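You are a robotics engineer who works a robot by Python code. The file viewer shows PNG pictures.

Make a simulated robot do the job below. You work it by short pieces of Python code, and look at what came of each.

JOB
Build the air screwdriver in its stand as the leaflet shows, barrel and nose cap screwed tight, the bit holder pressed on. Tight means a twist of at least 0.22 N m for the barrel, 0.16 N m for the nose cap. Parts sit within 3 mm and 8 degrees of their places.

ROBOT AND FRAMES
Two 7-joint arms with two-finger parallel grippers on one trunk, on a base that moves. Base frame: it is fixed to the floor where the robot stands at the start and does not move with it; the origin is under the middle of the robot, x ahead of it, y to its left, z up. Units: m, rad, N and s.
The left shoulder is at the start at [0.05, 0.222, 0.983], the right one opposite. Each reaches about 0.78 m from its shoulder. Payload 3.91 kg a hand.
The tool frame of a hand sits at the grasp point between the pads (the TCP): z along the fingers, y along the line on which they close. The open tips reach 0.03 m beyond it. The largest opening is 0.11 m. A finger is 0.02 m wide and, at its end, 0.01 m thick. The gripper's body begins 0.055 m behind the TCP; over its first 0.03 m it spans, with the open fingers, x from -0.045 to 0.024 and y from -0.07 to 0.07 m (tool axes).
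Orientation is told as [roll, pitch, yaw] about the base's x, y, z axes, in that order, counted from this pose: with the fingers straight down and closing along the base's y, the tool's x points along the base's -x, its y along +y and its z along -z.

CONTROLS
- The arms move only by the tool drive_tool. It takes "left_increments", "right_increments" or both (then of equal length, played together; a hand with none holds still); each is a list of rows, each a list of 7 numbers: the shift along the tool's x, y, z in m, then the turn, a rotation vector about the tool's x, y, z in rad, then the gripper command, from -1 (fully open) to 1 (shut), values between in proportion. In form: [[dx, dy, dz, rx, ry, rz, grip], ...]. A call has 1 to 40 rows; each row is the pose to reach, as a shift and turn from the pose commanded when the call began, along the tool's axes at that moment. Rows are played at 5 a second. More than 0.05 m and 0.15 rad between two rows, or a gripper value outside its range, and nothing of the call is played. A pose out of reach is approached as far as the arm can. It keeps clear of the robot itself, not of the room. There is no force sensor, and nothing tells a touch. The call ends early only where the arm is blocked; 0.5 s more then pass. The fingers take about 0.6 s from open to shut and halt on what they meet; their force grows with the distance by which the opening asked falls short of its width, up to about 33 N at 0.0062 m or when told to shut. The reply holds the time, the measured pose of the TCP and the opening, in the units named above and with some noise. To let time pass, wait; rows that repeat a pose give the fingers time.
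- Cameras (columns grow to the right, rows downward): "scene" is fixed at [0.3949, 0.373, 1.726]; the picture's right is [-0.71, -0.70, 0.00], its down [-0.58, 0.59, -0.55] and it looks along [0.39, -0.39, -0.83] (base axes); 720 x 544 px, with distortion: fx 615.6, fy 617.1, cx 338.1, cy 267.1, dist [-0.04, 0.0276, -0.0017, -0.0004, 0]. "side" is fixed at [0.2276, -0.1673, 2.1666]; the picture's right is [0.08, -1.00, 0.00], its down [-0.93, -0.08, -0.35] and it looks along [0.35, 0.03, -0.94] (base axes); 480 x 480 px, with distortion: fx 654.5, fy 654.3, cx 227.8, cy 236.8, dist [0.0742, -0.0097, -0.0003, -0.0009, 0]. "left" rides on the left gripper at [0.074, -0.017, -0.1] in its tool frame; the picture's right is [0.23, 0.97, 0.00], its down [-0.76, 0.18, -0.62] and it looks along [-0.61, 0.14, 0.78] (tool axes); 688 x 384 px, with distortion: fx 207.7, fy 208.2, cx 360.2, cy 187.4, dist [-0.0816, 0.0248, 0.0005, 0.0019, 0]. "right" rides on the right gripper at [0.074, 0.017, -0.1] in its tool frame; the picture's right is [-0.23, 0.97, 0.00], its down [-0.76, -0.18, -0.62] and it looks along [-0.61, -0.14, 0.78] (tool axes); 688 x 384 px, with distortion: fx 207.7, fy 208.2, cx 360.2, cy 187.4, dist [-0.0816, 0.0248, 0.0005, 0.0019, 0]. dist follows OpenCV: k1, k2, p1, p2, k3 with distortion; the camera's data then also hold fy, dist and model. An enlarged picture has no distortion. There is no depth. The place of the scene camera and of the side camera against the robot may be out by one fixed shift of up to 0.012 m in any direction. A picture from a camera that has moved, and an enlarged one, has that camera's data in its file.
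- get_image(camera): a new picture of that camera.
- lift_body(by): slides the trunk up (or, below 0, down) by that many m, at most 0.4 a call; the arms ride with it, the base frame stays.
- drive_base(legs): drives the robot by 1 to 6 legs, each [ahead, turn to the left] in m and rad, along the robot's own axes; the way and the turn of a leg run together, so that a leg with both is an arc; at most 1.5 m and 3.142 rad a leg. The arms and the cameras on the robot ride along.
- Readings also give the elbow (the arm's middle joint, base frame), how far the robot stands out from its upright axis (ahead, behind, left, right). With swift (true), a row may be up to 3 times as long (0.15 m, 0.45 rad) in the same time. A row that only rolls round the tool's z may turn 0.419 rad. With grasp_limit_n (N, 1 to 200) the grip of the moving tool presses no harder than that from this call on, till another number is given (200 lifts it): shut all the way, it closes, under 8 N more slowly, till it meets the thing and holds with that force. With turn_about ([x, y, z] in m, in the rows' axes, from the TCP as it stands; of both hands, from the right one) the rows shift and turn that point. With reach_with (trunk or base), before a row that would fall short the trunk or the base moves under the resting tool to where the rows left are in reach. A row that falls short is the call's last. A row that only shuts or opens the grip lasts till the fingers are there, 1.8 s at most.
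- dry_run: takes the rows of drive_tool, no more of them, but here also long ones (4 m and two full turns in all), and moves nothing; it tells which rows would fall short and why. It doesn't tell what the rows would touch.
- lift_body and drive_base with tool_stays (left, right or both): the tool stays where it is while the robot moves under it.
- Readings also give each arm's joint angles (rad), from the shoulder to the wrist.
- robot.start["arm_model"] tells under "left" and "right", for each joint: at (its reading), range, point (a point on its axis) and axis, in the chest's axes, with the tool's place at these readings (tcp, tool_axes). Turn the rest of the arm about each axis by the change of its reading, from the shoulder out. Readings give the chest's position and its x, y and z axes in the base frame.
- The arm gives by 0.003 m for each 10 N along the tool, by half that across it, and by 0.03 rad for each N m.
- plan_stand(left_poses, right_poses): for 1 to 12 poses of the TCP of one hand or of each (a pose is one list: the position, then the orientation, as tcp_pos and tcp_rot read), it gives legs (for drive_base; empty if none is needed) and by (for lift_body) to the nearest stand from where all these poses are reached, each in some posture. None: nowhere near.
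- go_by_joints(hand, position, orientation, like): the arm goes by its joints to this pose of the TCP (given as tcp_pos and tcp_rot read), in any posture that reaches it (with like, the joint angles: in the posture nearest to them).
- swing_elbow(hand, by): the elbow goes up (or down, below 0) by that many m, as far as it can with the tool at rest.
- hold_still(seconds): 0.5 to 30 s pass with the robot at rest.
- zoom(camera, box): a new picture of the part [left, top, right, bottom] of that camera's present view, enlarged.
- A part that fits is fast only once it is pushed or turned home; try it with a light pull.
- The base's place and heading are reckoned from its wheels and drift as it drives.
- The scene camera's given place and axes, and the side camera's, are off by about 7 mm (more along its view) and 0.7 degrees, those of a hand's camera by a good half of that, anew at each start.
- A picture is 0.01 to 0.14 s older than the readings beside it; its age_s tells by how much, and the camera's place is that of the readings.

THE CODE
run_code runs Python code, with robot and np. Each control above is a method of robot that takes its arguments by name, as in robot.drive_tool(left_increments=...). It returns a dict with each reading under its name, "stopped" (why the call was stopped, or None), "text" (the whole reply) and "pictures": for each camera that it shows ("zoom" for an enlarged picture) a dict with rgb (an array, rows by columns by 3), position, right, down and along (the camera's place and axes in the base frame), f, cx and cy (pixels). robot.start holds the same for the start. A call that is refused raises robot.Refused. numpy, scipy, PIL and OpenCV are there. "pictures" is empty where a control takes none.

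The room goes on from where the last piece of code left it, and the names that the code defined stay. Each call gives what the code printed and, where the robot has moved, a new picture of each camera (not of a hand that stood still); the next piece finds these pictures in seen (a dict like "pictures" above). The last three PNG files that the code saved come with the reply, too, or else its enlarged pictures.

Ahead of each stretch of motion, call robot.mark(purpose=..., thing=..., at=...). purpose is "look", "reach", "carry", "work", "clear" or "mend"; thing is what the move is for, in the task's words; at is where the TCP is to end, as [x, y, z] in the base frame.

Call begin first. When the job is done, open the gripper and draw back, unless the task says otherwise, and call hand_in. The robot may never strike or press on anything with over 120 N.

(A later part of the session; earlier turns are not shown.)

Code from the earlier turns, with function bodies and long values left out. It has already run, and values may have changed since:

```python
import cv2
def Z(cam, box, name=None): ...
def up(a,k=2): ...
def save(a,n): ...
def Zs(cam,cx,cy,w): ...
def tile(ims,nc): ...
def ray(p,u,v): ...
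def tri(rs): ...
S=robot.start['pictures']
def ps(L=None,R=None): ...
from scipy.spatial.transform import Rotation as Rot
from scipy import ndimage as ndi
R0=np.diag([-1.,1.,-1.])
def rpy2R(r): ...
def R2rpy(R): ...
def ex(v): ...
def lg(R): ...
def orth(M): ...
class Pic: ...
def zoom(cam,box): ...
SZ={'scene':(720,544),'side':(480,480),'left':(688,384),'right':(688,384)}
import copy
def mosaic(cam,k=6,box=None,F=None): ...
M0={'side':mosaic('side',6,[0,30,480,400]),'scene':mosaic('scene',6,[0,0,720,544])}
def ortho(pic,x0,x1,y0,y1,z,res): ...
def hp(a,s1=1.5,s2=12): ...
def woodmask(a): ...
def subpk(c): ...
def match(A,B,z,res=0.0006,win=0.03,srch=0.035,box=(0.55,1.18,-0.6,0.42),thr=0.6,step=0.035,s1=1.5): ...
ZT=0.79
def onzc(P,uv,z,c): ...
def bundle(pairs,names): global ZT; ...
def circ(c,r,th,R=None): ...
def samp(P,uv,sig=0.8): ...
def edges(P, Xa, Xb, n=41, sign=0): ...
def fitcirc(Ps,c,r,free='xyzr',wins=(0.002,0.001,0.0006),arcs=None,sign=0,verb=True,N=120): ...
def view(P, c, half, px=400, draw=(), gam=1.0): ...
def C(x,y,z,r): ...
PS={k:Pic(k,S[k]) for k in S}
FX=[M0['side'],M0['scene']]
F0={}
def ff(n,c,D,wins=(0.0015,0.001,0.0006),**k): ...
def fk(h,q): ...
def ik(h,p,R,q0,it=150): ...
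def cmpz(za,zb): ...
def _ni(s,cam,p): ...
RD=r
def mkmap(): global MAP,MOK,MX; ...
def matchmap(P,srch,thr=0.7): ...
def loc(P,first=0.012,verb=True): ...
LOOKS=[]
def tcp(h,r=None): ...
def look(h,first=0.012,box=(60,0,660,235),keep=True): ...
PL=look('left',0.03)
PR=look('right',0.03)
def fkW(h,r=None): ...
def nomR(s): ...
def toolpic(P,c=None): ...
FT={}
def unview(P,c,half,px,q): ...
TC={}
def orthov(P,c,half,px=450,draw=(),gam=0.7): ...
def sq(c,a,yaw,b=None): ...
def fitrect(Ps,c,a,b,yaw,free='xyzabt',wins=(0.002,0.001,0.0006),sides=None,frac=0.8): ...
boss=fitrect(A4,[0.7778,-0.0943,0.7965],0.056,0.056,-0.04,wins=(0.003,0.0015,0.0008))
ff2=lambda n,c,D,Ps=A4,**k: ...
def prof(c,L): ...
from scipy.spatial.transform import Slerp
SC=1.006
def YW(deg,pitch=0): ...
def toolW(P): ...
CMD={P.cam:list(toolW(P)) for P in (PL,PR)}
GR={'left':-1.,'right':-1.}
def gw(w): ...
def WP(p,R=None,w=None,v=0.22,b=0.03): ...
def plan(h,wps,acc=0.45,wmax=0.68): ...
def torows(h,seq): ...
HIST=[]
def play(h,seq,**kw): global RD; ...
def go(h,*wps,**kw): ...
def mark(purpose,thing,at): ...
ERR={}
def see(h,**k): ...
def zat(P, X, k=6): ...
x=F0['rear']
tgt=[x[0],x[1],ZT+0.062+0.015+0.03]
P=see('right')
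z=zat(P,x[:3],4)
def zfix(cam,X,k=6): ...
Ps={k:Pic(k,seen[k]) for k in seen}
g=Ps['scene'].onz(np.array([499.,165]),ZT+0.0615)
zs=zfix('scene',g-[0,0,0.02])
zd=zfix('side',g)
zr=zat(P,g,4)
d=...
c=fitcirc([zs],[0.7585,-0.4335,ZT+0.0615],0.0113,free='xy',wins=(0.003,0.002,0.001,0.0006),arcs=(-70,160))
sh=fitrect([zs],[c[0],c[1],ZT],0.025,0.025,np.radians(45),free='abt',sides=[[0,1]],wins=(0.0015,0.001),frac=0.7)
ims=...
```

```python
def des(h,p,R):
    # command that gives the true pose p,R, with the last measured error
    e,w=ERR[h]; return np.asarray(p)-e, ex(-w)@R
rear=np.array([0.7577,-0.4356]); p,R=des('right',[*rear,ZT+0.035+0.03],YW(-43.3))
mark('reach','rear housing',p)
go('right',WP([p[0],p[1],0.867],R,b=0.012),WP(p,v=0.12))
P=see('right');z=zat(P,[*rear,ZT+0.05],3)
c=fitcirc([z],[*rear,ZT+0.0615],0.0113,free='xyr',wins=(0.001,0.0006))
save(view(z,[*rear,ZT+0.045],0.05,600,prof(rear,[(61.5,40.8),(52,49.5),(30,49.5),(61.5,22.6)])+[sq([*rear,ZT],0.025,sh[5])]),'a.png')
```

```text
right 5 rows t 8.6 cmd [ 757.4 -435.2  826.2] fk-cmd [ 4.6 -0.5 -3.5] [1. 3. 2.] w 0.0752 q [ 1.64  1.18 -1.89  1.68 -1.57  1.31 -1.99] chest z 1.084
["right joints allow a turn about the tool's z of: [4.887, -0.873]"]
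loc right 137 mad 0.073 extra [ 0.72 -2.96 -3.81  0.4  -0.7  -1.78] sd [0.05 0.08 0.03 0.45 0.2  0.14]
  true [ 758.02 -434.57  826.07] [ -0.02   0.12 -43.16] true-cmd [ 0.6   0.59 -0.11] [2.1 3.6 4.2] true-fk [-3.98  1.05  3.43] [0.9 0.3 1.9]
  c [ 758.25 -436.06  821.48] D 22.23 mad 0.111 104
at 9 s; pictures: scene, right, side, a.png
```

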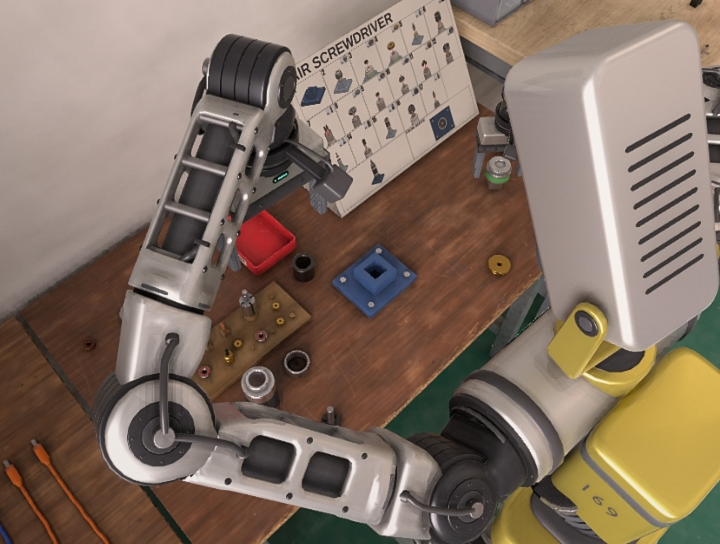

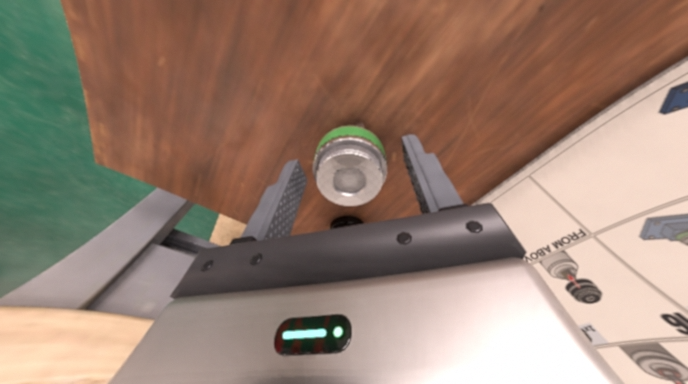

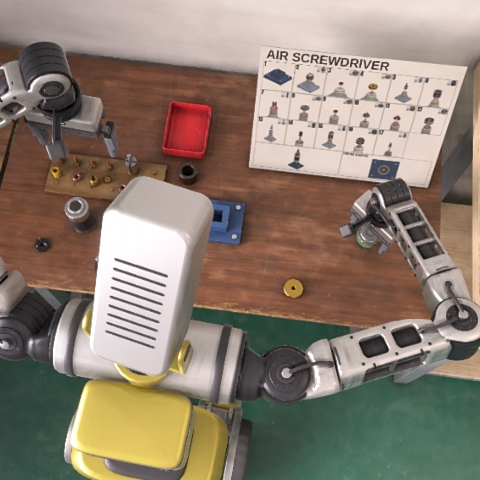

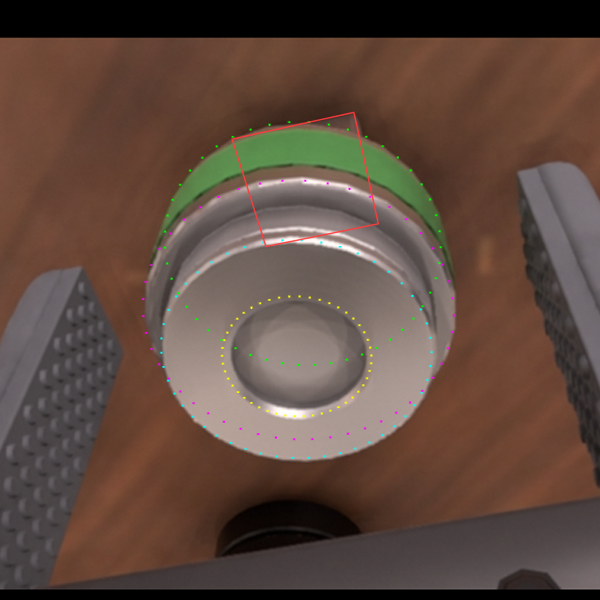

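```python
def grip(h,w=0.0,n=1,**kw): return play(h,[(CMD[h][0].copy(),CMD[h][1].copy(),gw(w))]*n,**kw)
grip('right',0,grasp_limit_n=25)
P=see('right');z=zat(P,[*rear,ZT+0.05],3)
zs=zfix('scene',[*rear,ZT+0.04])
c=fitcirc([z,zs],[*rear,ZT+0.0615],0.0113,wins=(0.0015,0.001,0.0006))
c=fitcirc([z,zs],c[:3],0.0205,wins=(0.001,0.0006))
sh=fitrect([zs],[c[0],c[1],ZT],0.025,0.025,np.radians(46),free='abt',sides=[[0,1]],wins=(0.0015,0.001),frac=0.7)
p,R=toolW(P);print('in hand',((c[:3]-p)@R*1000).round(2))
def fingers(P,w=None):
    p,R=toolW(P);w=(P.w if w is None else w)/2
    return [p+np.array([[-.01,s*w,0],[-.01,s*w,.03],[.01,s*w,.03],[.01,s*w,0],[.01,s*w,.03],[.01,s*(w+.01),.03],[-.01,s*(w+.01),.03],[-.01,s*w,.03]])@R.T/SC for s in(-1,1)]
save(tile([view(Q,[*rear,ZT+0.045],0.05,600,prof(c,[(61.5,40.8),(52,49.5),(30,49.5),(61.5,22.6)])+fingers(P)) for Q in (z,zs)],2),'a.png')
```

```text
right 1 rows t 9.8 cmd [ 757.4 -435.2  826.2] fk-cmd [ 4.2 -1.2 -3.6] [1. 3. 0.] w 0.0497 q [ 1.64  1.18 -1.89  1.68 -1.57  1.31 -1.99] chest z 1.084
["right joints allow a turn about the tool's z of: [4.887, -0.873]"]
loc right 148 mad 0.067 extra [ 0.65 -2.97 -3.93 -0.1  -0.62 -1.58] sd [0.05 0.07 0.02 0.37 0.17 0.11]
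  true [ 757.94 -434.68  826.23] [  0.01   0.06 -43.15] true-cmd [0.53 0.49 0.05] [1.7 2.4 4.2] true-fk [-3.68  1.65  3.61] [ 0.4 -0.8  3.9]
  c [ 758.5  -436.34  819.45] D 20.89 mad 0.112 230
  c [ 759.16 -437.62  818.74] D 42.07 mad 0.132 208
  c [ 759.16 -437.62  759.98] ab [26.13 29.01] yaw 46.14 mad 0.069
in hand [-2.91 -1.31  7.49]
at 10 s; pictures: scene, right, side, a.png
```

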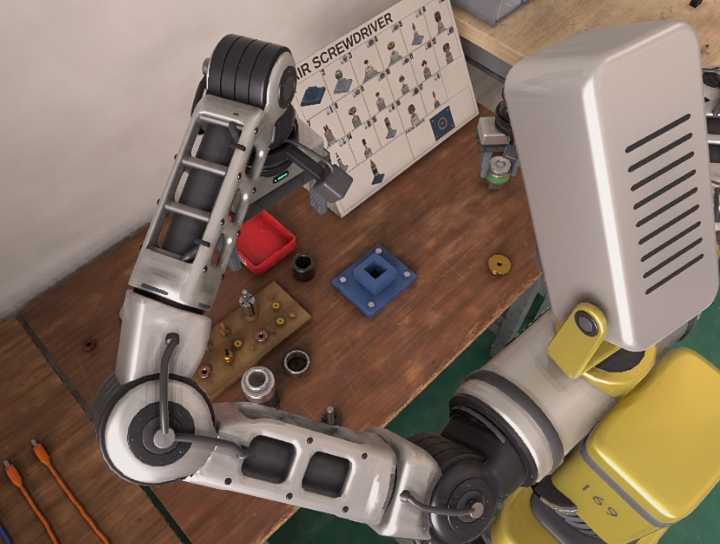

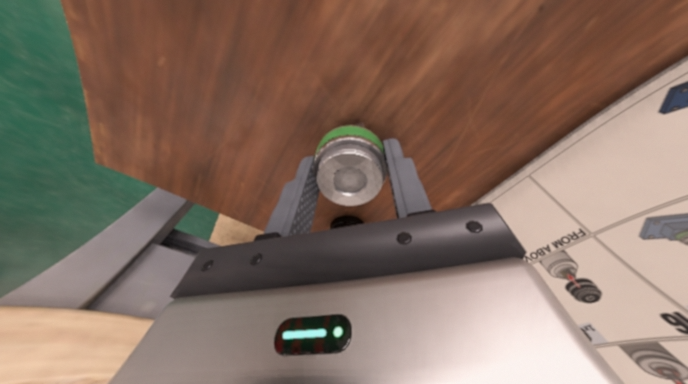

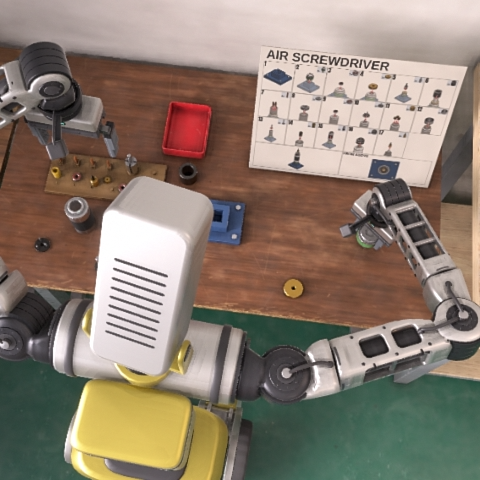

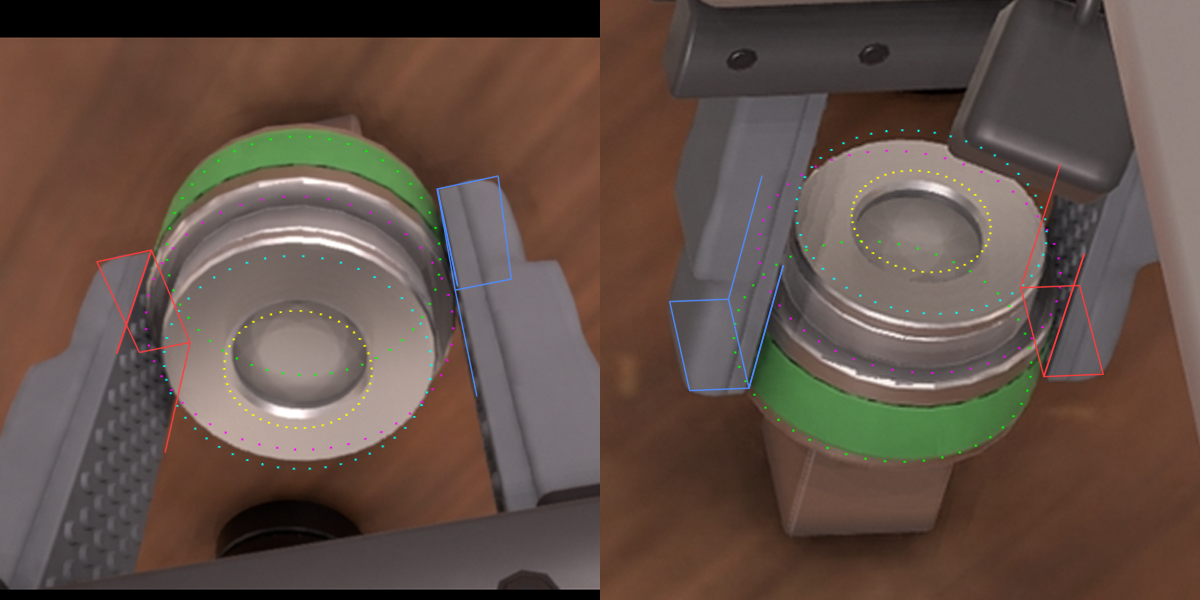

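```python
PG=P
p,R=toolW(P)
tips=[p+R@np.array([0.01,s*0.025,0.03]) for s in(-1,1)]
zz=[zat(P,t,6) for t in tips]; zs2=zs
ims=[view(q,t,0.006,360,[],0.7) for q,t in zip(zz,tips)]+[view(zs,t,0.006,360,[],0.7) for t in tips]
ims+=[view(FT[h,s],[0.01,0.055*s,0.03],0.006,360,[],0.7) for h in('right','left') for s in(-1,1)]
for im in ims:
    im[180,170:191]=(0,255,255);im[170:191,180]=(0,255,255)
save(tile(ims,4),'a.png')
```

```text
at 10 s; pictures: a.png
```

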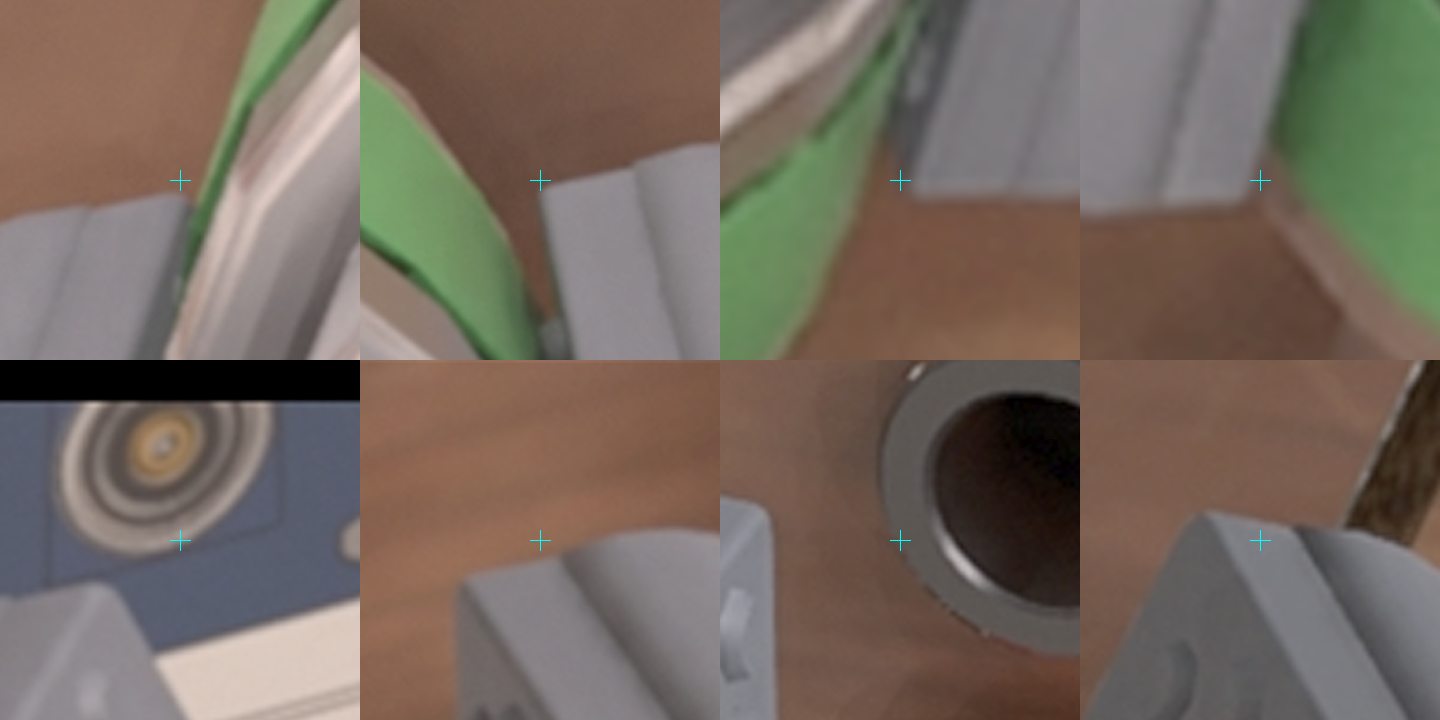

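```python
def tp(P):
    Q=copy.copy(P);Q.extra=None;t,Rc=TC[P.cam]
    Q.pose=lambda c=None,t=t,Rc=Rc:(t,Rc)
    return Q
def sideortho(P,w,s,res=0.00005,x=0.01):
    ys=s*(w/2+np.arange(-0.004,0.016,res)); zs_=np.arange(0.034,-0.012,-res)
    X=np.stack(np.broadcast_arrays(x,ys[None,:],zs_[:,None]),-1); uv=tp(P).proj(X).astype(np.float32)
    return cv2.remap(P.rgb,uv[...,0],uv[...,1],cv2.INTER_CUBIC)
ims=[]
for P in [PR]+LOOKS[2:]:
    print(P.w)
    for s in(-1,1):
        im=sideortho(P,P.w,s);
        g=im[200:500].astype(float).mean((0,2)); d=np.abs(np.gradient(ndi.gaussian_filter1d(g,2)))
        pk=[i for i in range(1,len(d)-1) if d[i]>d[i-1] and d[i]>d[i+1] and d[i]>0.4]
        print('  ',s,[(round(i*0.05-4,2),round(d[i],1)) for i in pk])
        im[80,:]=(0,255,255);im[:,80]=(0,255,255);ims.append(cv2.resize(im,None,fx=.5,fy=.5,interpolation=cv2.INTER_AREA))
save(tile(ims,8),'a.png')
```

```text
0.1098
   -1 [(-3.1, np.float64(0.5)), (-0.7, np.float64(1.0)), (0.1, np.float64(1.4)), (3.05, np.float64(1.3)), (5.25, np.float64(0.6)), (7.7, np.float64(0.4)), (8.65, np.float64(6.0))]
   1 [(-0.35, np.float64(0.6)), (0.15, np.float64(3.7)), (3.2, np.float64(4.1)), (4.15, np.float64(1.8)), (7.3, np.float64(0.4)), (8.75, np.float64(0.9)), (9.4, np.float64(8.0)), (14.05, np.float64(0.6)), (15.5, np.float64(0.4))]
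0.0752
   -1 [(-2.15, np.float64(0.7)), (-1.15, np.float64(0.7)), (-0.15, np.float64(2.3)), (3.85, np.float64(0.6)), (9.2, np.float64(1.2))]
   1 [(-2.25, np.float64(2.2)), (-1.6, np.float64(2.6)), (-0.85, np.float64(0.6)), (0.25, np.float64(3.8)), (3.35, np.float64(2.4)), (4.35, np.float64(0.9)), (9.8, np.float64(3.7)), (11.15, np.float64(1.1)), (13.55, np.float64(1.1)), (15.65, np.float64(0.5))]
0.0752
   -1 [(-2.15, np.float64(0.8)), (-1.15, np.float64(0.9)), (-0.15, np.float64(2.7)), (3.85, np.float64(0.7)), (9.15, np.float64(1.5))]
   1 [(-2.25, np.float64(0.8)), (-1.55, np.float64(0.5)), (-0.65, np.float64(0.4)), (0.2, np.float64(5.0)), (3.35, np.float64(2.6)), (3.95, np.float64(0.9)), (4.35, np.float64(1.0)), (9.85, np.float64(3.9))]
0.0497
   -1 [(-3.0, np.float64(1.1)), (-2.5, np.float64(0.6)), (-2.0, np.float64(1.3)), (-1.25, np.float64(3.0)), (-0.05, np.float64(3.5)), (3.25, np.float64(0.5)), (3.9, np.float64(0.8)), (9.3, np.float64(1.8))]
   1 [(-2.95, np.float64(1.3)), (-2.45, np.float64(1.2)), (-1.1, np.float64(1.9)), (-0.5, np.float64(0.9)), (0.2, np.float64(5.6)), (3.3, np.float64(2.3)), (3.85, np.float64(1.0)), (4.35, np.float64(0.9)), (10.2, np.float64(4.0)), (13.95, np.float64(0.4))]
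at 10 s; pictures: a.png
```

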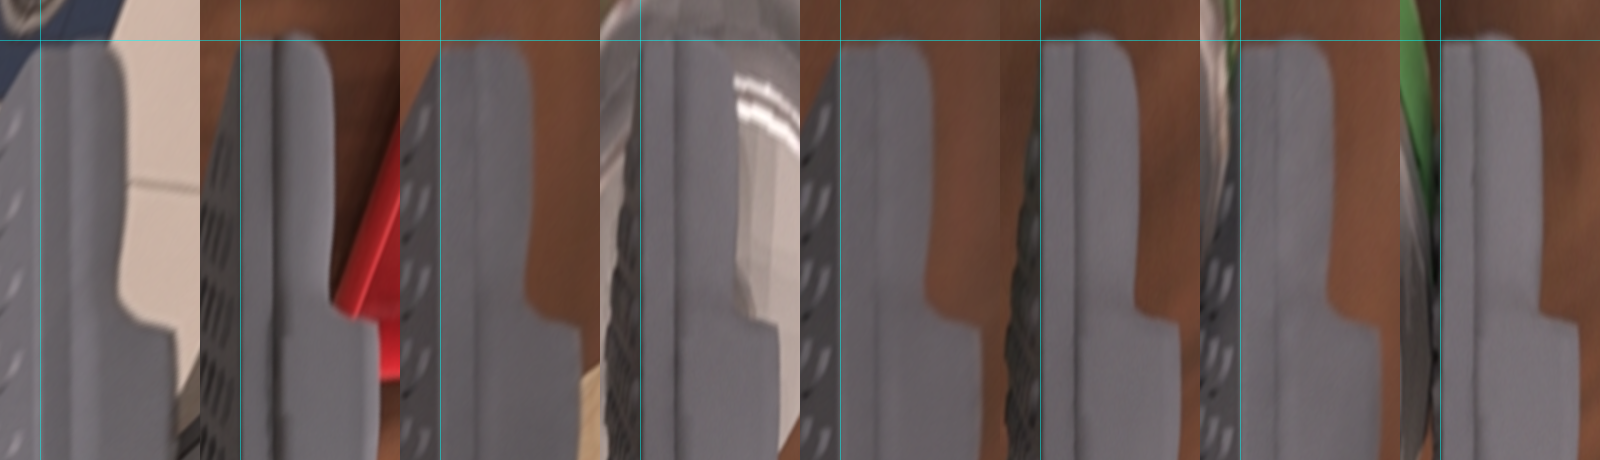

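```python
AX=np.array([0.77531,-0.09484])
p,R=toolW(PG); INH=(np.array([*rear,ZT])-p)@R; INH[1]=-0.0004; print(INH)
Rg=YW(-1.5); tgt=np.array([*AX,0.8016+0.005])-Rg@INH
p1,R1=des('right',tgt,Rg); c0=CMD['right'][0]
mark('carry','rear housing',tgt-[0,0,0.035])
go('right',WP(c0+[0,0.01,0.07],YW(-41),v=0.15,b=0.04),WP(p1+[0,0,0.025],R1,b=0.022),WP(p1,v=0.08))
P=see('right');p,R=toolW(P);b=p+R@INH;print('bottom',(b*1000).round(2))
z=zat(P,b+[0,0,0.02],3);zs=zfix('scene',b+[0,0,0.02]);zd=zfix('side',b+[0,0,0.02]);zl=zat(PL,b+[0,0,0.02])
def prof2(b,L): return [C(b[0],b[1],b[2]+z/1000,d/2000) for z,d in L]
dr=prof2(b,[(61.5,40.8),(52,49.5),(30,49.5)])+[sq(b,0.025,np.radians(-2.1))]+fingers(P)+[sq(boss[:3],boss[3],boss[5])]
save(tile([view(Q,b+[0,0,0.025],0.05,600,dr) for Q in (z,zs,zd,zl)],2),'a.png')
```

```text
[-0.0005 -0.0004  0.0662]
right 13 rows t 12.8 cmd [774.3 -94.9 872.8] fk-cmd [ 6.   1.6 -3.5] [-1.  2. -3.] w 0.0489 q [ 1.68  0.34 -1.78  1.71 -1.49  1.39 -1.86] chest z 1.0838
["right joints allow a turn about the tool's z of: [4.887, -1.047]"]
loc right 255 mad 0.038 extra [ 1.44 -4.76 -6.58 -0.03 -0.74 -0.06] sd [0.01 0.02 0.01 0.08 0.03 0.02]
  true [773.88 -94.07 872.04] [-0.16 -0.02 -1.86] true-cmd [-0.39  0.85 -0.75] [-1.1  2.  -2.1] true-fk [-6.41 -0.76  2.73] [0.4 0.3 0.7]
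bottom [774.41 -94.67 805.8 ]
at 13 s; pictures: scene, right, side, a.png
```

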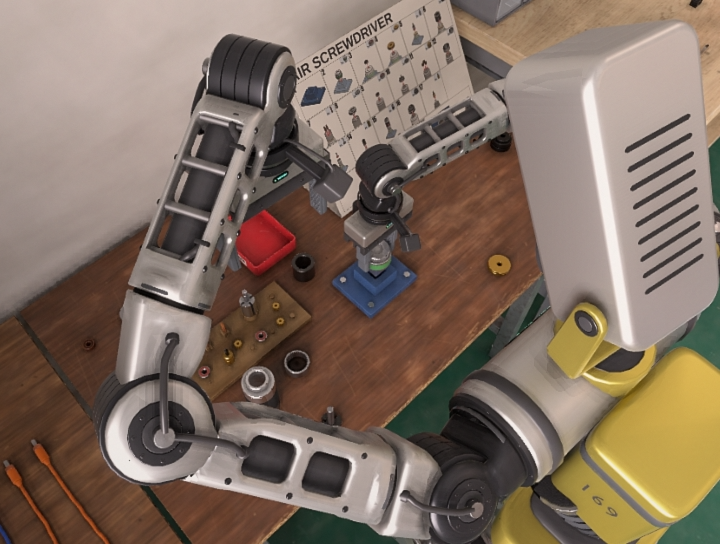

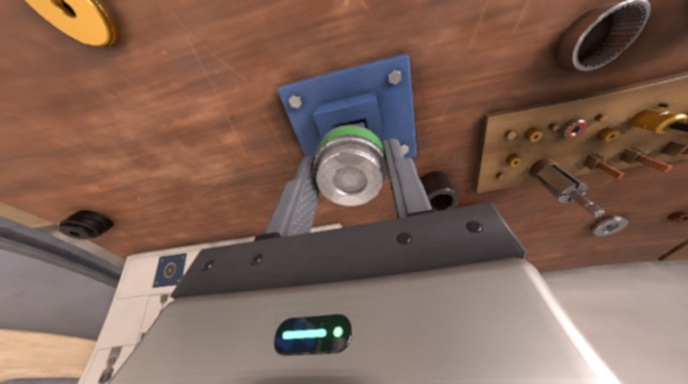

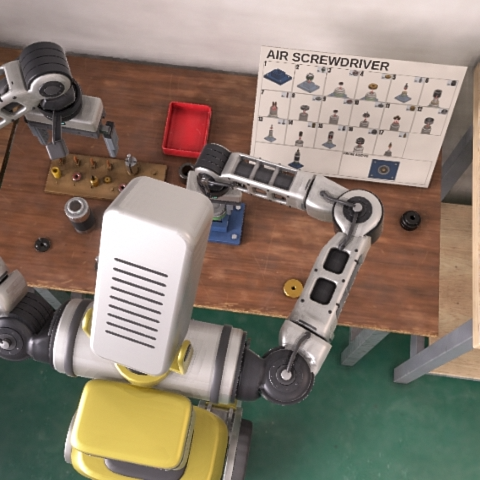

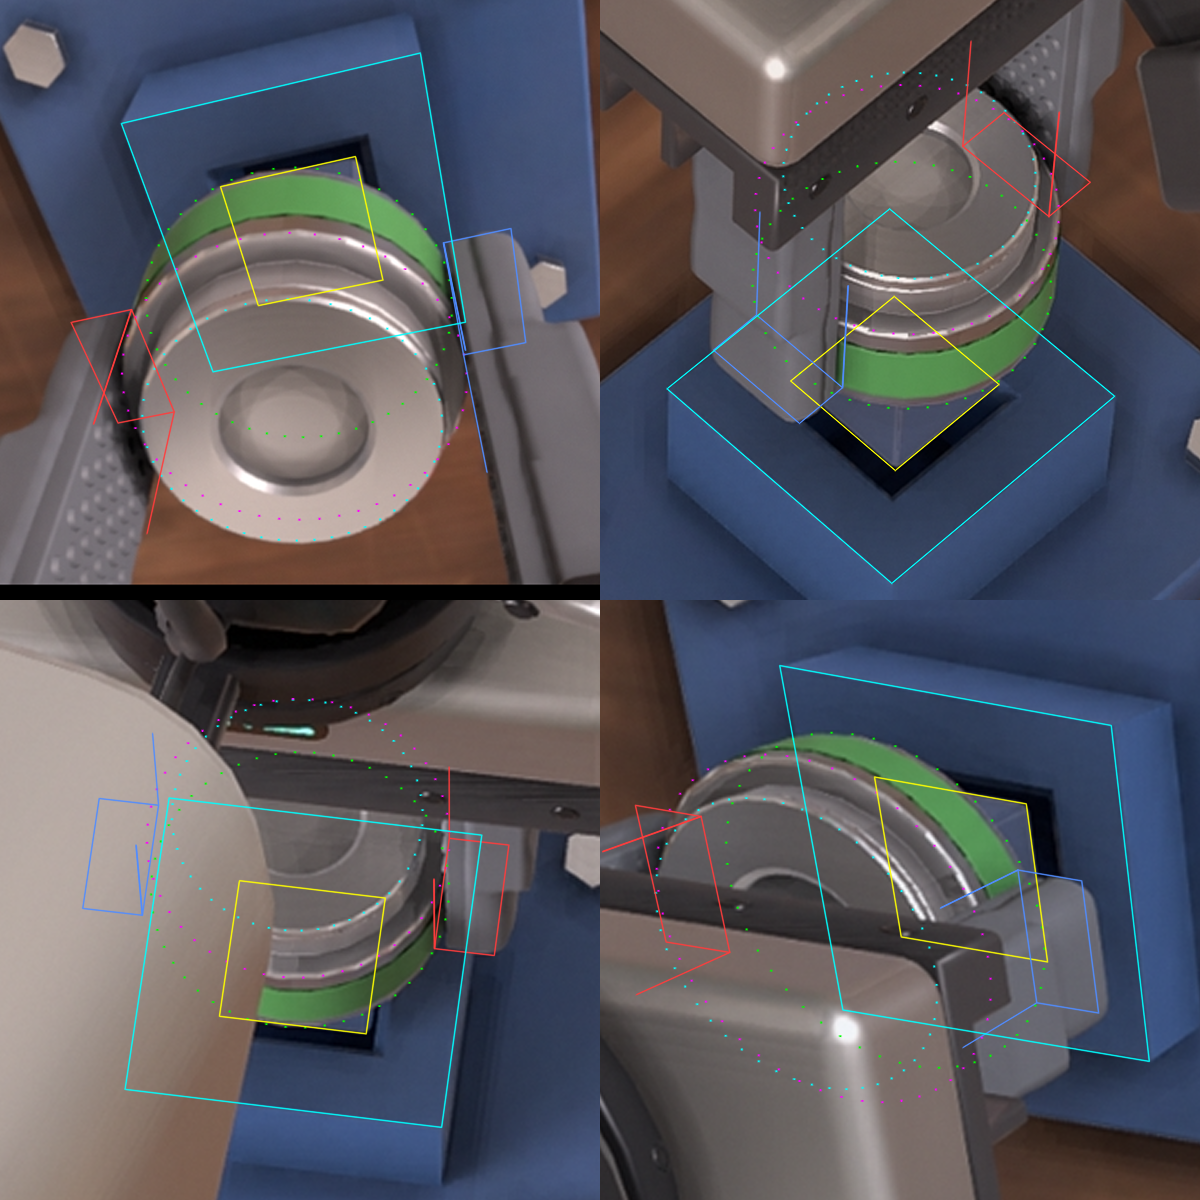

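```python
Rg=YW(-1.55); tgt=np.array([*AX,0.8016-0.0298-0.0003])-Rg@INH
p1,R1=des('right',tgt,Rg)
go('right',WP(p1+[0,0,0.031],R1,v=0.05,b=0.002),WP(p1,v=0.05))
P=see('right');p,R=toolW(P);b=p+R@INH;print('bottom',(b*1000).round(2))
z=zat(P,b+[0,0,0.04],3);zs=zfix('scene',b+[0,0,0.04])
dr=prof2(b,[(61.5,40.8),(52,49.5),(30,49.5)])+fingers(P)+[sq(boss[:3],boss[3],boss[5])]
save(tile([view(Q,b+[0,0,0.04],0.04,500,dr) for Q in (z,zs)],2),'a.png')
```

```text
right 4 rows t 14.0 cmd [775.2 -95.3 838.5] fk-cmd [ 6.1  0.9 -1.5] [-5.  1. -2.] w 0.0489 q [ 1.62  0.33 -1.82  1.69 -1.55  1.34 -1.87] chest z 1.0839
["right joints allow a turn about the tool's z of: [4.887, -1.047]"]
loc right 251 mad 0.054 extra [ 1.17 -4.84 -4.67  0.59  0.53 -0.87] sd [0.02 0.03 0.02 0.13 0.08 0.05]
  true [774.56 -94.33 840.16] [-0.13 -0.01 -1.33] true-cmd [-0.63  0.94  1.67] [-3.3  1.9  1.8] true-fk [-6.74  0.08  3.15] [1.2 1.1 4.1]
bottom [775.08 -94.89 773.92]
at 14 s; pictures: scene, right, side, a.png
```

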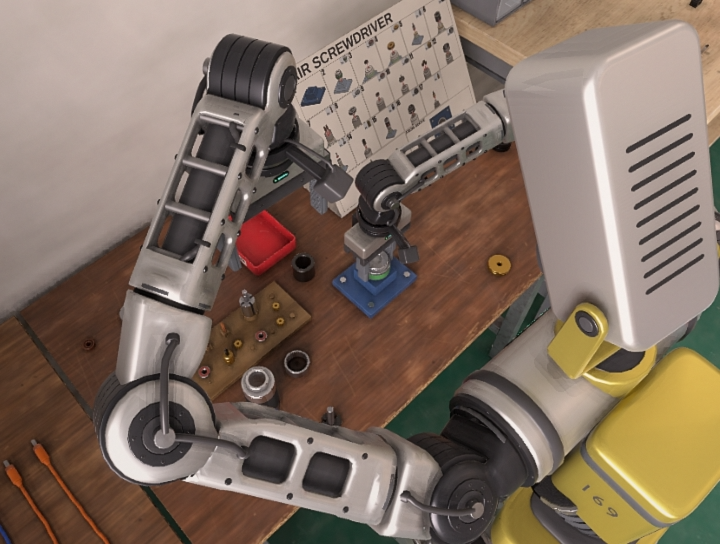

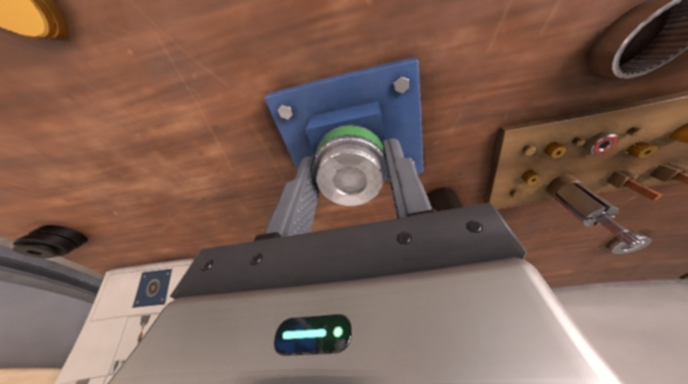

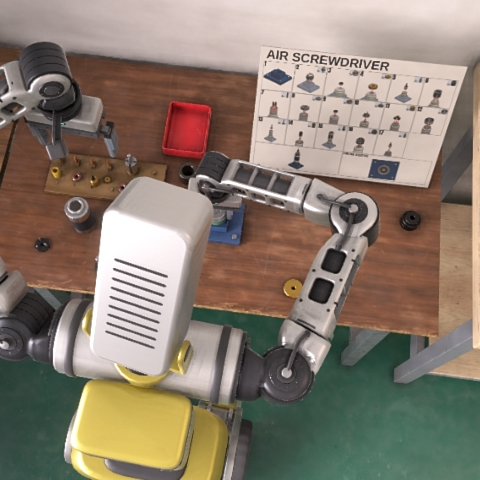

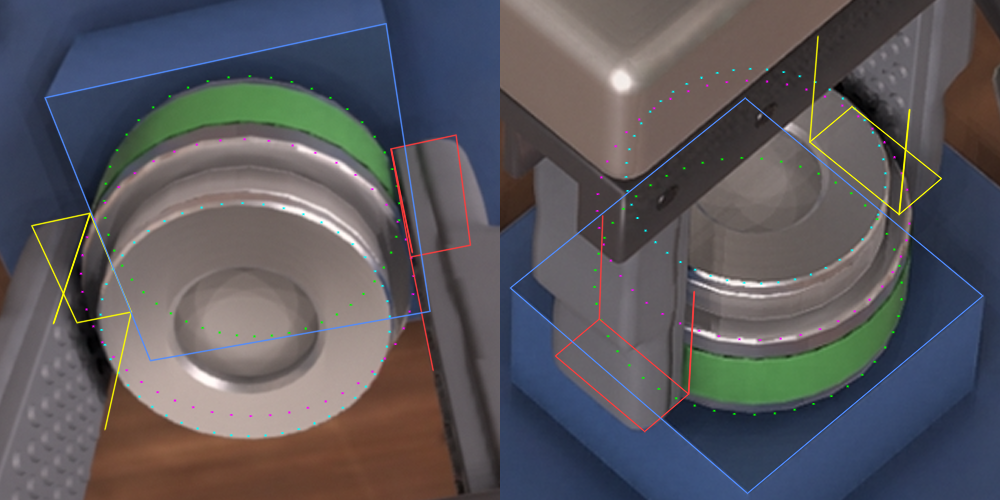

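```python
plate=fitrect(FX+[PL],[*AX,0.7738],0.099,0.119,boss[5],wins=(0.002,0.001))
def visuv(h,p,R,X):
    t,Rc=TC[h];return PS[h].proj(np.asarray(X),pose=(np.asarray(p)+R@t,R@Rc))
br=F0['brass']
for yw in (0,-10,-20,-30):
    print(yw,visuv('right',[br[0],br[1],0.835],YW(yw),[[*AX,0.8355],[*AX,0.88]]).round(0).tolist())
mark('clear','rear housing',[*AX,0.90])
grip('right',0.066)
c0=CMD['right'][0];tgt=[br[0],br[1],0.835]
mark('reach','brass rear plate',tgt)
go('right',WP(c0+[0,0,0.062],v=0.15,b=0.02),WP([br[0]+0.02,br[1]+0.025,0.885],YW(-12),0.062,b=0.04),WP(tgt,YW(-15)))
P=OB=see('right')
zs=zfix('scene',[*AX,0.82]);zl=zat(PL,[*AX,0.82]);zr=zat(P,[*AX,0.82],4)
c=fitcirc([zs,zl],[*AX,0.8355],0.0113,wins=(0.001,0.0006),arcs='far')
b=np.array([*AX,0.7739])
save(tile([view(Q,b+[0,0,0.045],0.04,500,prof2(b,[(61.5,40.8),(52,49.5),(30,49.5),(61.5,22.6)])) for Q in (zs,zl,zr)],3),'a.png')
```

```text
c [775.43 -94.9  772.52] ab [ 99.55 119.92] yaw -2.14 mad 0.117
0 [[572.0, 265.0], [623.0, 319.0]]
-10 [[619.0, 241.0], [708.0, 303.0]]
-20 [[682.0, 207.0], [884.0, 283.0]]
-30 [[792.0, 153.0], [1472.0, 234.0]]
right 1 rows t 14.5 cmd [775.2 -95.3 838.5] fk-cmd [ 6.4  1.2 -3.2] [-5. -1. -0.] w 0.066 q [ 1.62  0.33 -1.82  1.69 -1.56  1.34 -1.87] chest z 1.0837
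["right joints allow a turn about the tool's z of: [4.887, -1.047]"]
right 10 rows t 17.0 cmd [ 631.7 -279.2  835. ] fk-cmd [ 3.1 -2.5 -3.8] [-1.  0. -4.] w 0.0627 q [ 1.68  1.18 -1.96  2.4  -1.76  1.35 -1.74] chest z 1.0827
["right joints allow a turn about the tool's z of: [4.712, -1.222]"]
loc right 108 mad 0.056 extra [-0.05 -3.6  -3.79 -0.49 -1.37 -0.47] sd [0.06 0.07 0.02 0.34 0.2  0.1 ]
  true [ 630.74 -279.24  833.8 ] [  0.07   0.05 -15.1 ] true-cmd [-0.93 -0.02 -1.2 ] [ 1.4  0.5 -1.8] true-fk [-3.99  2.48  2.64] [2.  0.2 2.7]
  c [775.46 -94.91 836.07] D 21.58 mad 0.136 217
at 17 s; pictures: scene, right, side, a.png
```

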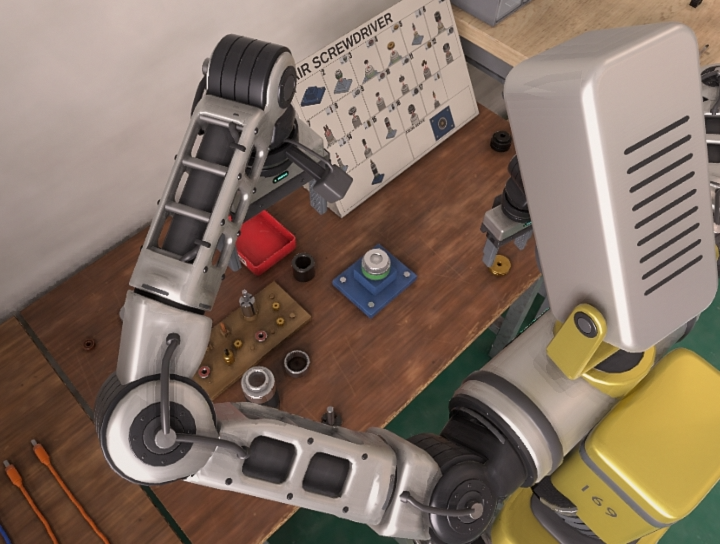

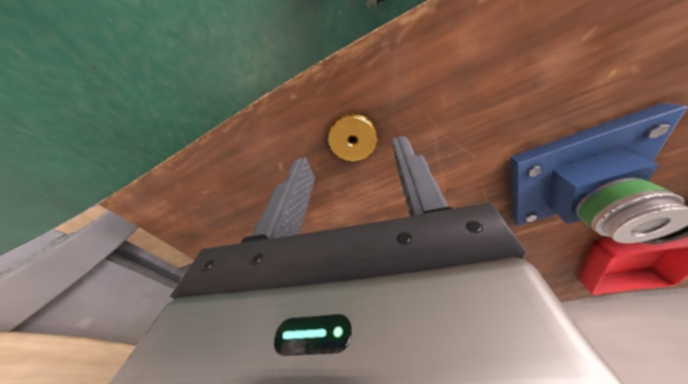

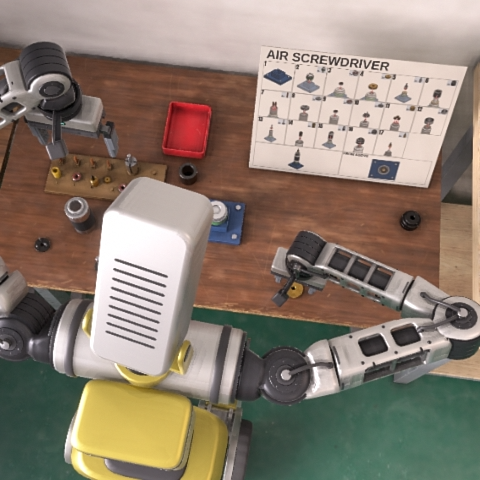

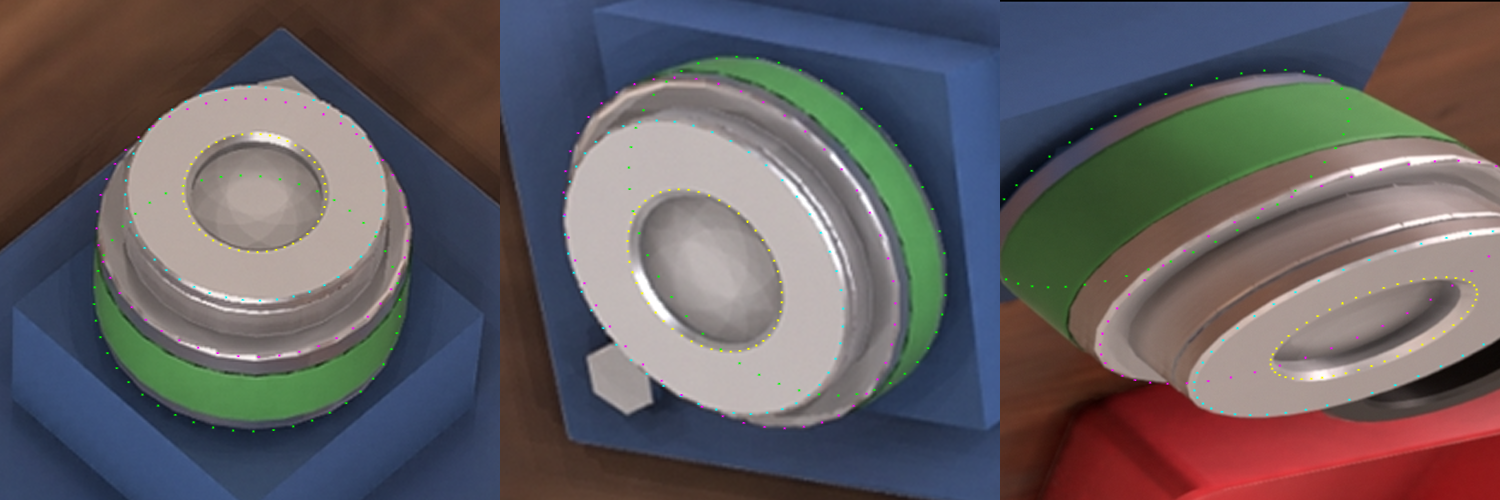

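```python
PRs=LOOKS[5]; print(toolW(PRs)[0])
blk=fitrect(FX+[PL],[0.857,0.168,0.770],0.104,0.268,-0.037,wins=(0.004,0.002,0.001))
c=np.array([0.86,0.168,0.778])
def top(P,z,res=0.0002):
    im,_=ortho(P,0.80,0.92,0.02,0.32,z,res); return (255*(im/255.)**0.7).astype(np.uint8)
save(np.vstack([top(PL,0.772),top(M0['side'],0.772)]),'a.png')
x=F0['rotor']
save(tile([view(Q,[x[0],x[1],0.805],0.045,500,[C(x[0],x[1],z,d/2) for z,d in[(0.8187,0.026),(0.843,0.008),(0.782,0.026),(0.770,0.03)]],0.7) for Q in (PRs,M0['scene'],PR)],3),'b.png')
```

```text
[ 0.7739 -0.0941  0.872 ]
  c [858.97 171.66 768.52] ab [102.75 269.72] yaw -2.15 mad 0.112
at 17 s; pictures: a.png, b.png
```

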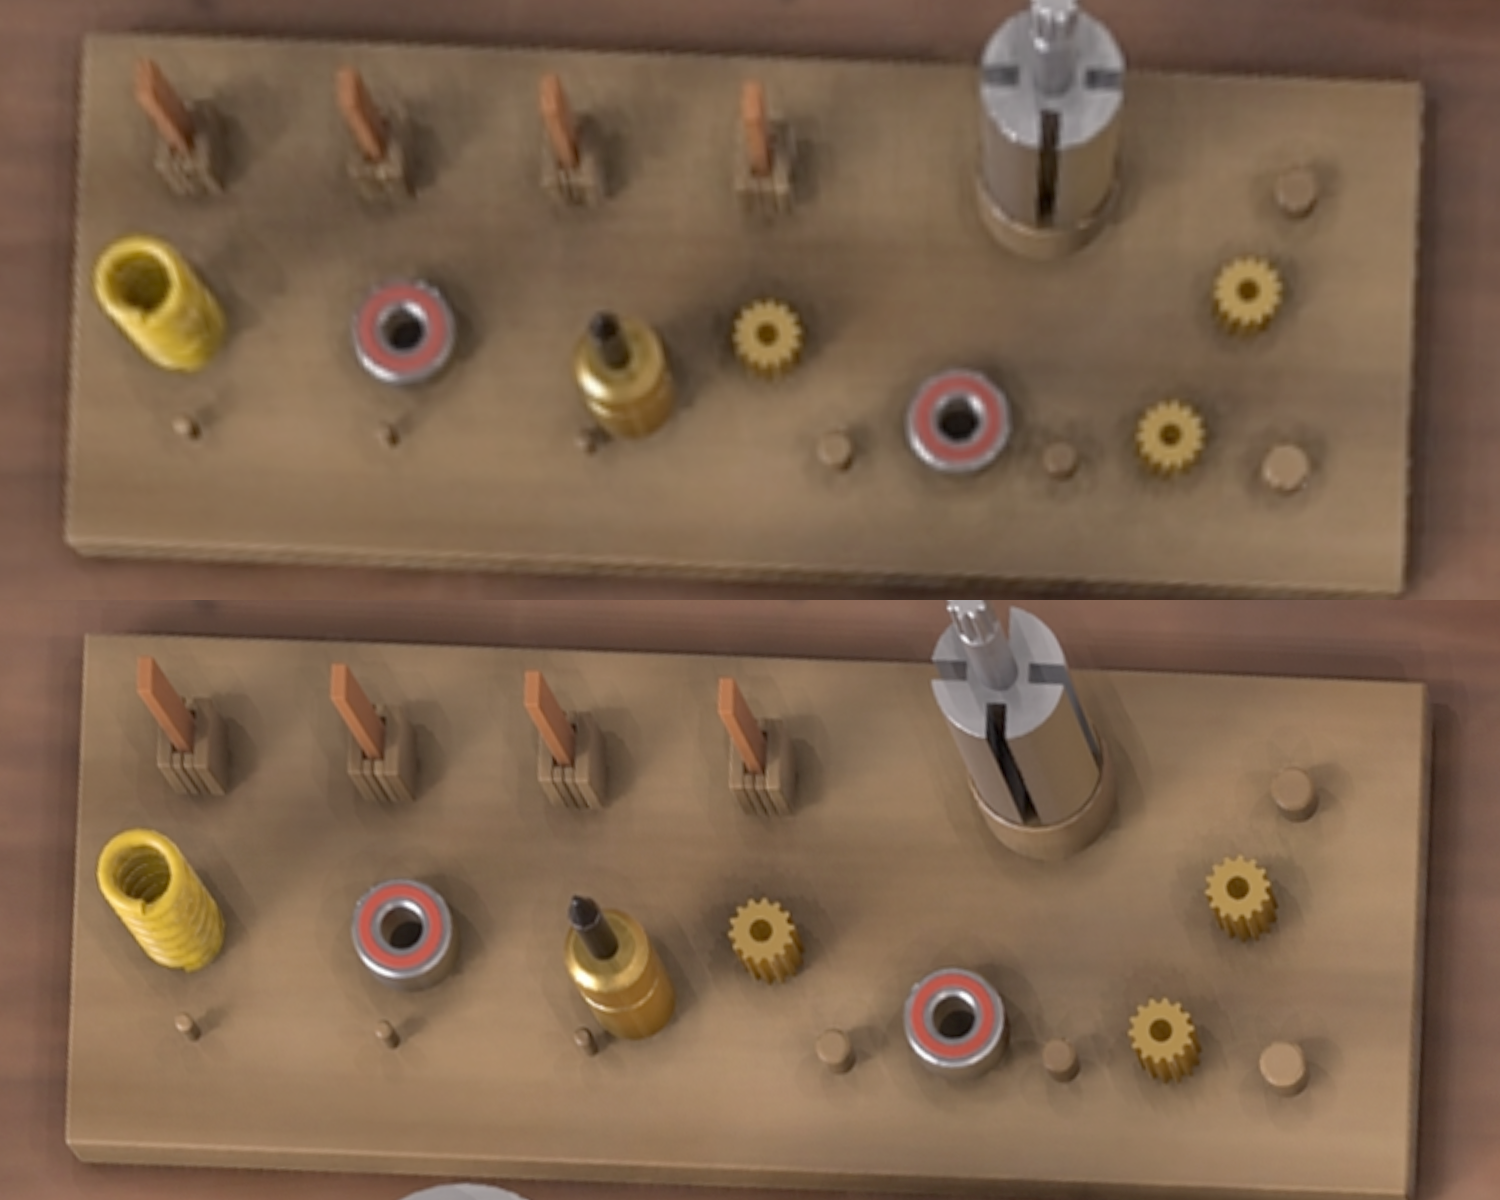

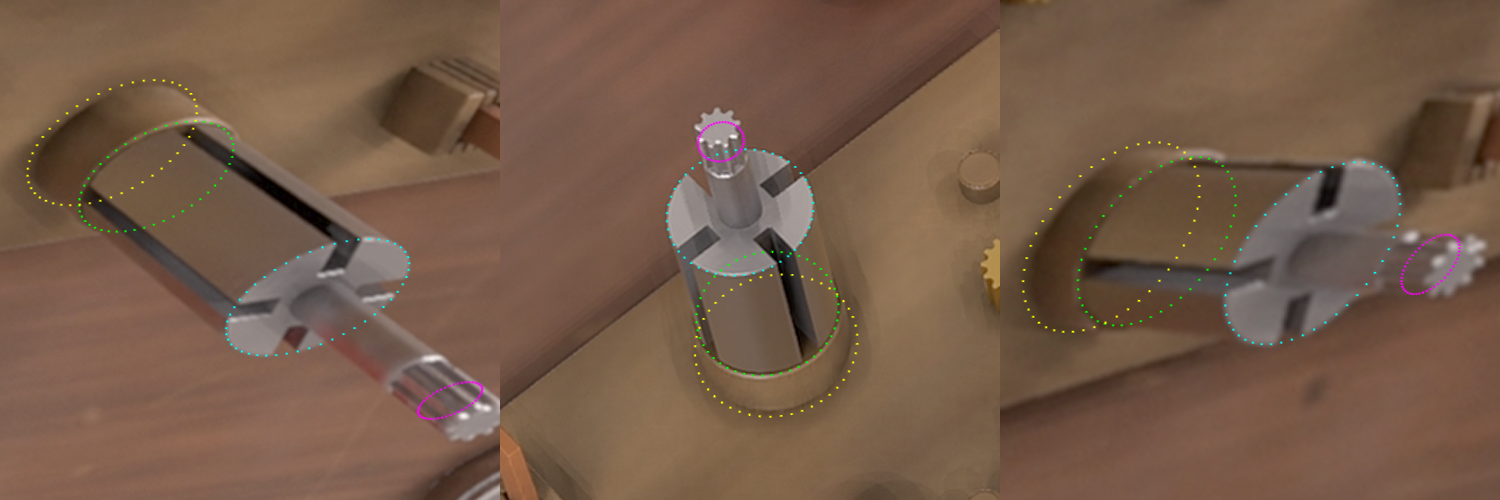

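```python
OBS={}
def cylp(x,y,z0,z1,r):
    n=max(8,int(r*2*np.pi/0.002));th=np.linspace(0,2*np.pi,n,endpoint=False)
    return np.vstack([circ([x,y,z],r,th) for z in np.linspace(z0,z1,max(2,int((z1-z0)/0.004)))]+[circ([x,y,z1],r*k,th) for k in(0,.33,.66)])
def ob(n,*parts): OBS[n]=np.vstack([cylp(*np.array(p)/1000) for p in parts])
ob('barrel',(739.2,203,760,864,25.5),(739.2,203,864,873,17)); ob('ring',(754.6,119,760,780,21)); ob('spindle',(645.6,148.3,760,765,17),(645.6,148.3,765,822,5))
ob('carrier',(683.4,290.4,760,778,17)); ob('cyl',(882.3,-18.4,760,796,21)); ob('front',(1039.2,256.6,760,770,21)); ob('rusty',(1042,344,760,769,10))
ob('rotor',(882.7,110.8,770,819,15),(882.7,110.8,819,848,4.3)); ob('spring',(854.6,283.8,770,798,9)); ob('bit',(841.5,193,770,796,9),(841.5,193,796,817,3.5))
for n in('b1','b2'): ob(n,(*F0[n][:2]*1000,770,778,10))
for n in('g1','g2','g3'): ob(n,(*F0[n][:2]*1000,770,780,7))
for i,(x,y) in enumerate([(890,282.5),(888.5,244.5),(887,206.5),(885.6,168.5)]): ob('v%d'%i,(x,y,770,806,4)); ob('vh%d'%i,(x,y,770,783,8))
ob('pegs',(829.5,153,770,775,3.7),(827.7,108,770,775,3.7),(826,63,770,775,4.7),(881,61,770,775,4.7),(834.5,282.6,770,775,2),(833,242.5,770,775,2),(831.5,202.6,770,775,2))
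ob('brass',(631.7,-279.2,760,770,21)); ob('cap',(815.3,-535.2,760,788,22)); ob('stack',(775.3,-94.8,760,802,38),(775.3,-94.8,802,826,25),(775.3,-94.8,826,835.5,21))
OBS['bin']=np.array([[x,y,0.80] for x in np.arange(0.93,1.08,0.004) for y in np.arange(-0.06,0.05,0.004)])
OBS['leaflet']=np.array([[0.9214+0.150*t-0.014*s,-0.1586-0.42*s-0.006*t,0.761+0.262*t] for t in np.linspace(0,1,60) for s in np.linspace(0,1,80)])
def boxes(h,w):
    cy=-0.018 if h=='left' else 0.022
    B=[('body',[-.045,-.07,-.085],[.024,.07,-.055]),('body2',[-.05,-.078,-.2],[.04,.078,-.085]),('cam',[.055,cy-.02,-.135],[.102,cy+.02,-.087])]
    for s in(-1,1):
        for nm,t,z0,z1 in(('tip',.0102,.002,.0305),('fing',.0145,-.045,.002),('root',.028,-.055,-.045)):
            a,b=sorted([s*w/2,s*(w/2+t)]);B.append((nm,[-.0102,a,z0],[.0102,b,z1]))
    return B
def clear(h,seq,skip=(),w=None,show=4):
    best={}
    seq=[(CMD[h][0],CMD[h][1],GR[h])]+list(seq)
    for k in range(len(seq)-1):
      for t in(0.33,0.66,1):
        p=seq[k][0]*(1-t)+seq[k+1][0]*t;R=seq[k][1]@ex(t*lg(seq[k][1].T@seq[k+1][1]));ww=(1-(seq[k][2]*(1-t)+seq[k+1][2]*t))*0.055 if w is None else w
        for n,X in OBS.items():
            if n in skip or np.linalg.norm(X[:,:2].mean(0)-p[:2])>(0.2 if n!='leaflet' else 1): continue
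            Y=(X-p)@R
            for nm,lo,hi in boxes(h,ww):
                d=np.maximum(np.array(lo)-Y,Y-np.array(hi)); d=np.where(d.max(1)<0,d.max(1),np.linalg.norm(d.clip(0),axis=1)).min()
                if d<best.get(n,(9,))[0]: best[n]=(d,nm,k)
    o=sorted(best.items(),key=lambda a:a[1][0])[:show]
    print('  clearance',[(n,round(float(d)*1000,1),nm,k) for n,(d,nm,k) in o]); return o[0][1][0] if o else 1
def gos(h,*wps,skip=(),wh=None,need=0.001,**kw):
    seq=plan(h,wps)
    if clear(h,seq,skip,wh)<need: raise RuntimeError('too close')
    return play(h,seq,**kw)
x=F0['b1'];tgt=np.array([x[0],x[1],x[2]+0.010+0.03])
mark('reach','first bearing',tgt)
gos('left',WP(tgt+[-0.005,-0.005,0.09],YW(-2),0.030,b=0.06),WP(tgt,v=0.2))
P=see('left');z=zat(P,x[:3],6)
c=fitcirc([z],x[:3],x[3],free='xyr',wins=(0.001,0.0006))
save(view(z,x[:3],0.03,600,[C(*x)]+fingers(P)),'a.png')
```

```text
clearance [('bit', 10.8, 'tip', 10), ('b1', 10.8, 'tip', 11), ('spring', 11.5, 'tip', 11), ('pegs', 17.7, 'tip', 11)]
left 12 rows t 19.9 cmd [852.1 238.1 818.1] fk-cmd [ 8.7  0.5 -3.8] [ 1.  1. -5.] w 0.0304 q [ 1.75  0.94 -2.08  1.64  1.66 -1.21  0.71] chest z 1.0812
["left joints allow a turn about the tool's z of: [3.665, -2.269]"]
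loc left 58 mad 0.076 extra [ 5.06 -4.09 -5.37  0.85 -1.76 -2.96] sd [0.22 0.27 0.14 0.95 1.06 0.87]
  true [852.71 237.74 817.83] [-0.14 -0.02 -2.01] true-cmd [ 0.59 -0.41 -0.29] [-2.4 -0.3 -0.2] true-fk [-8.15 -0.86  3.48] [-3.8 -1.5  4.7]
  c [852.33 238.47 778.13] D 16.47 mad 0.03 120
at 20 s; pictures: scene, left, side, a.png
```

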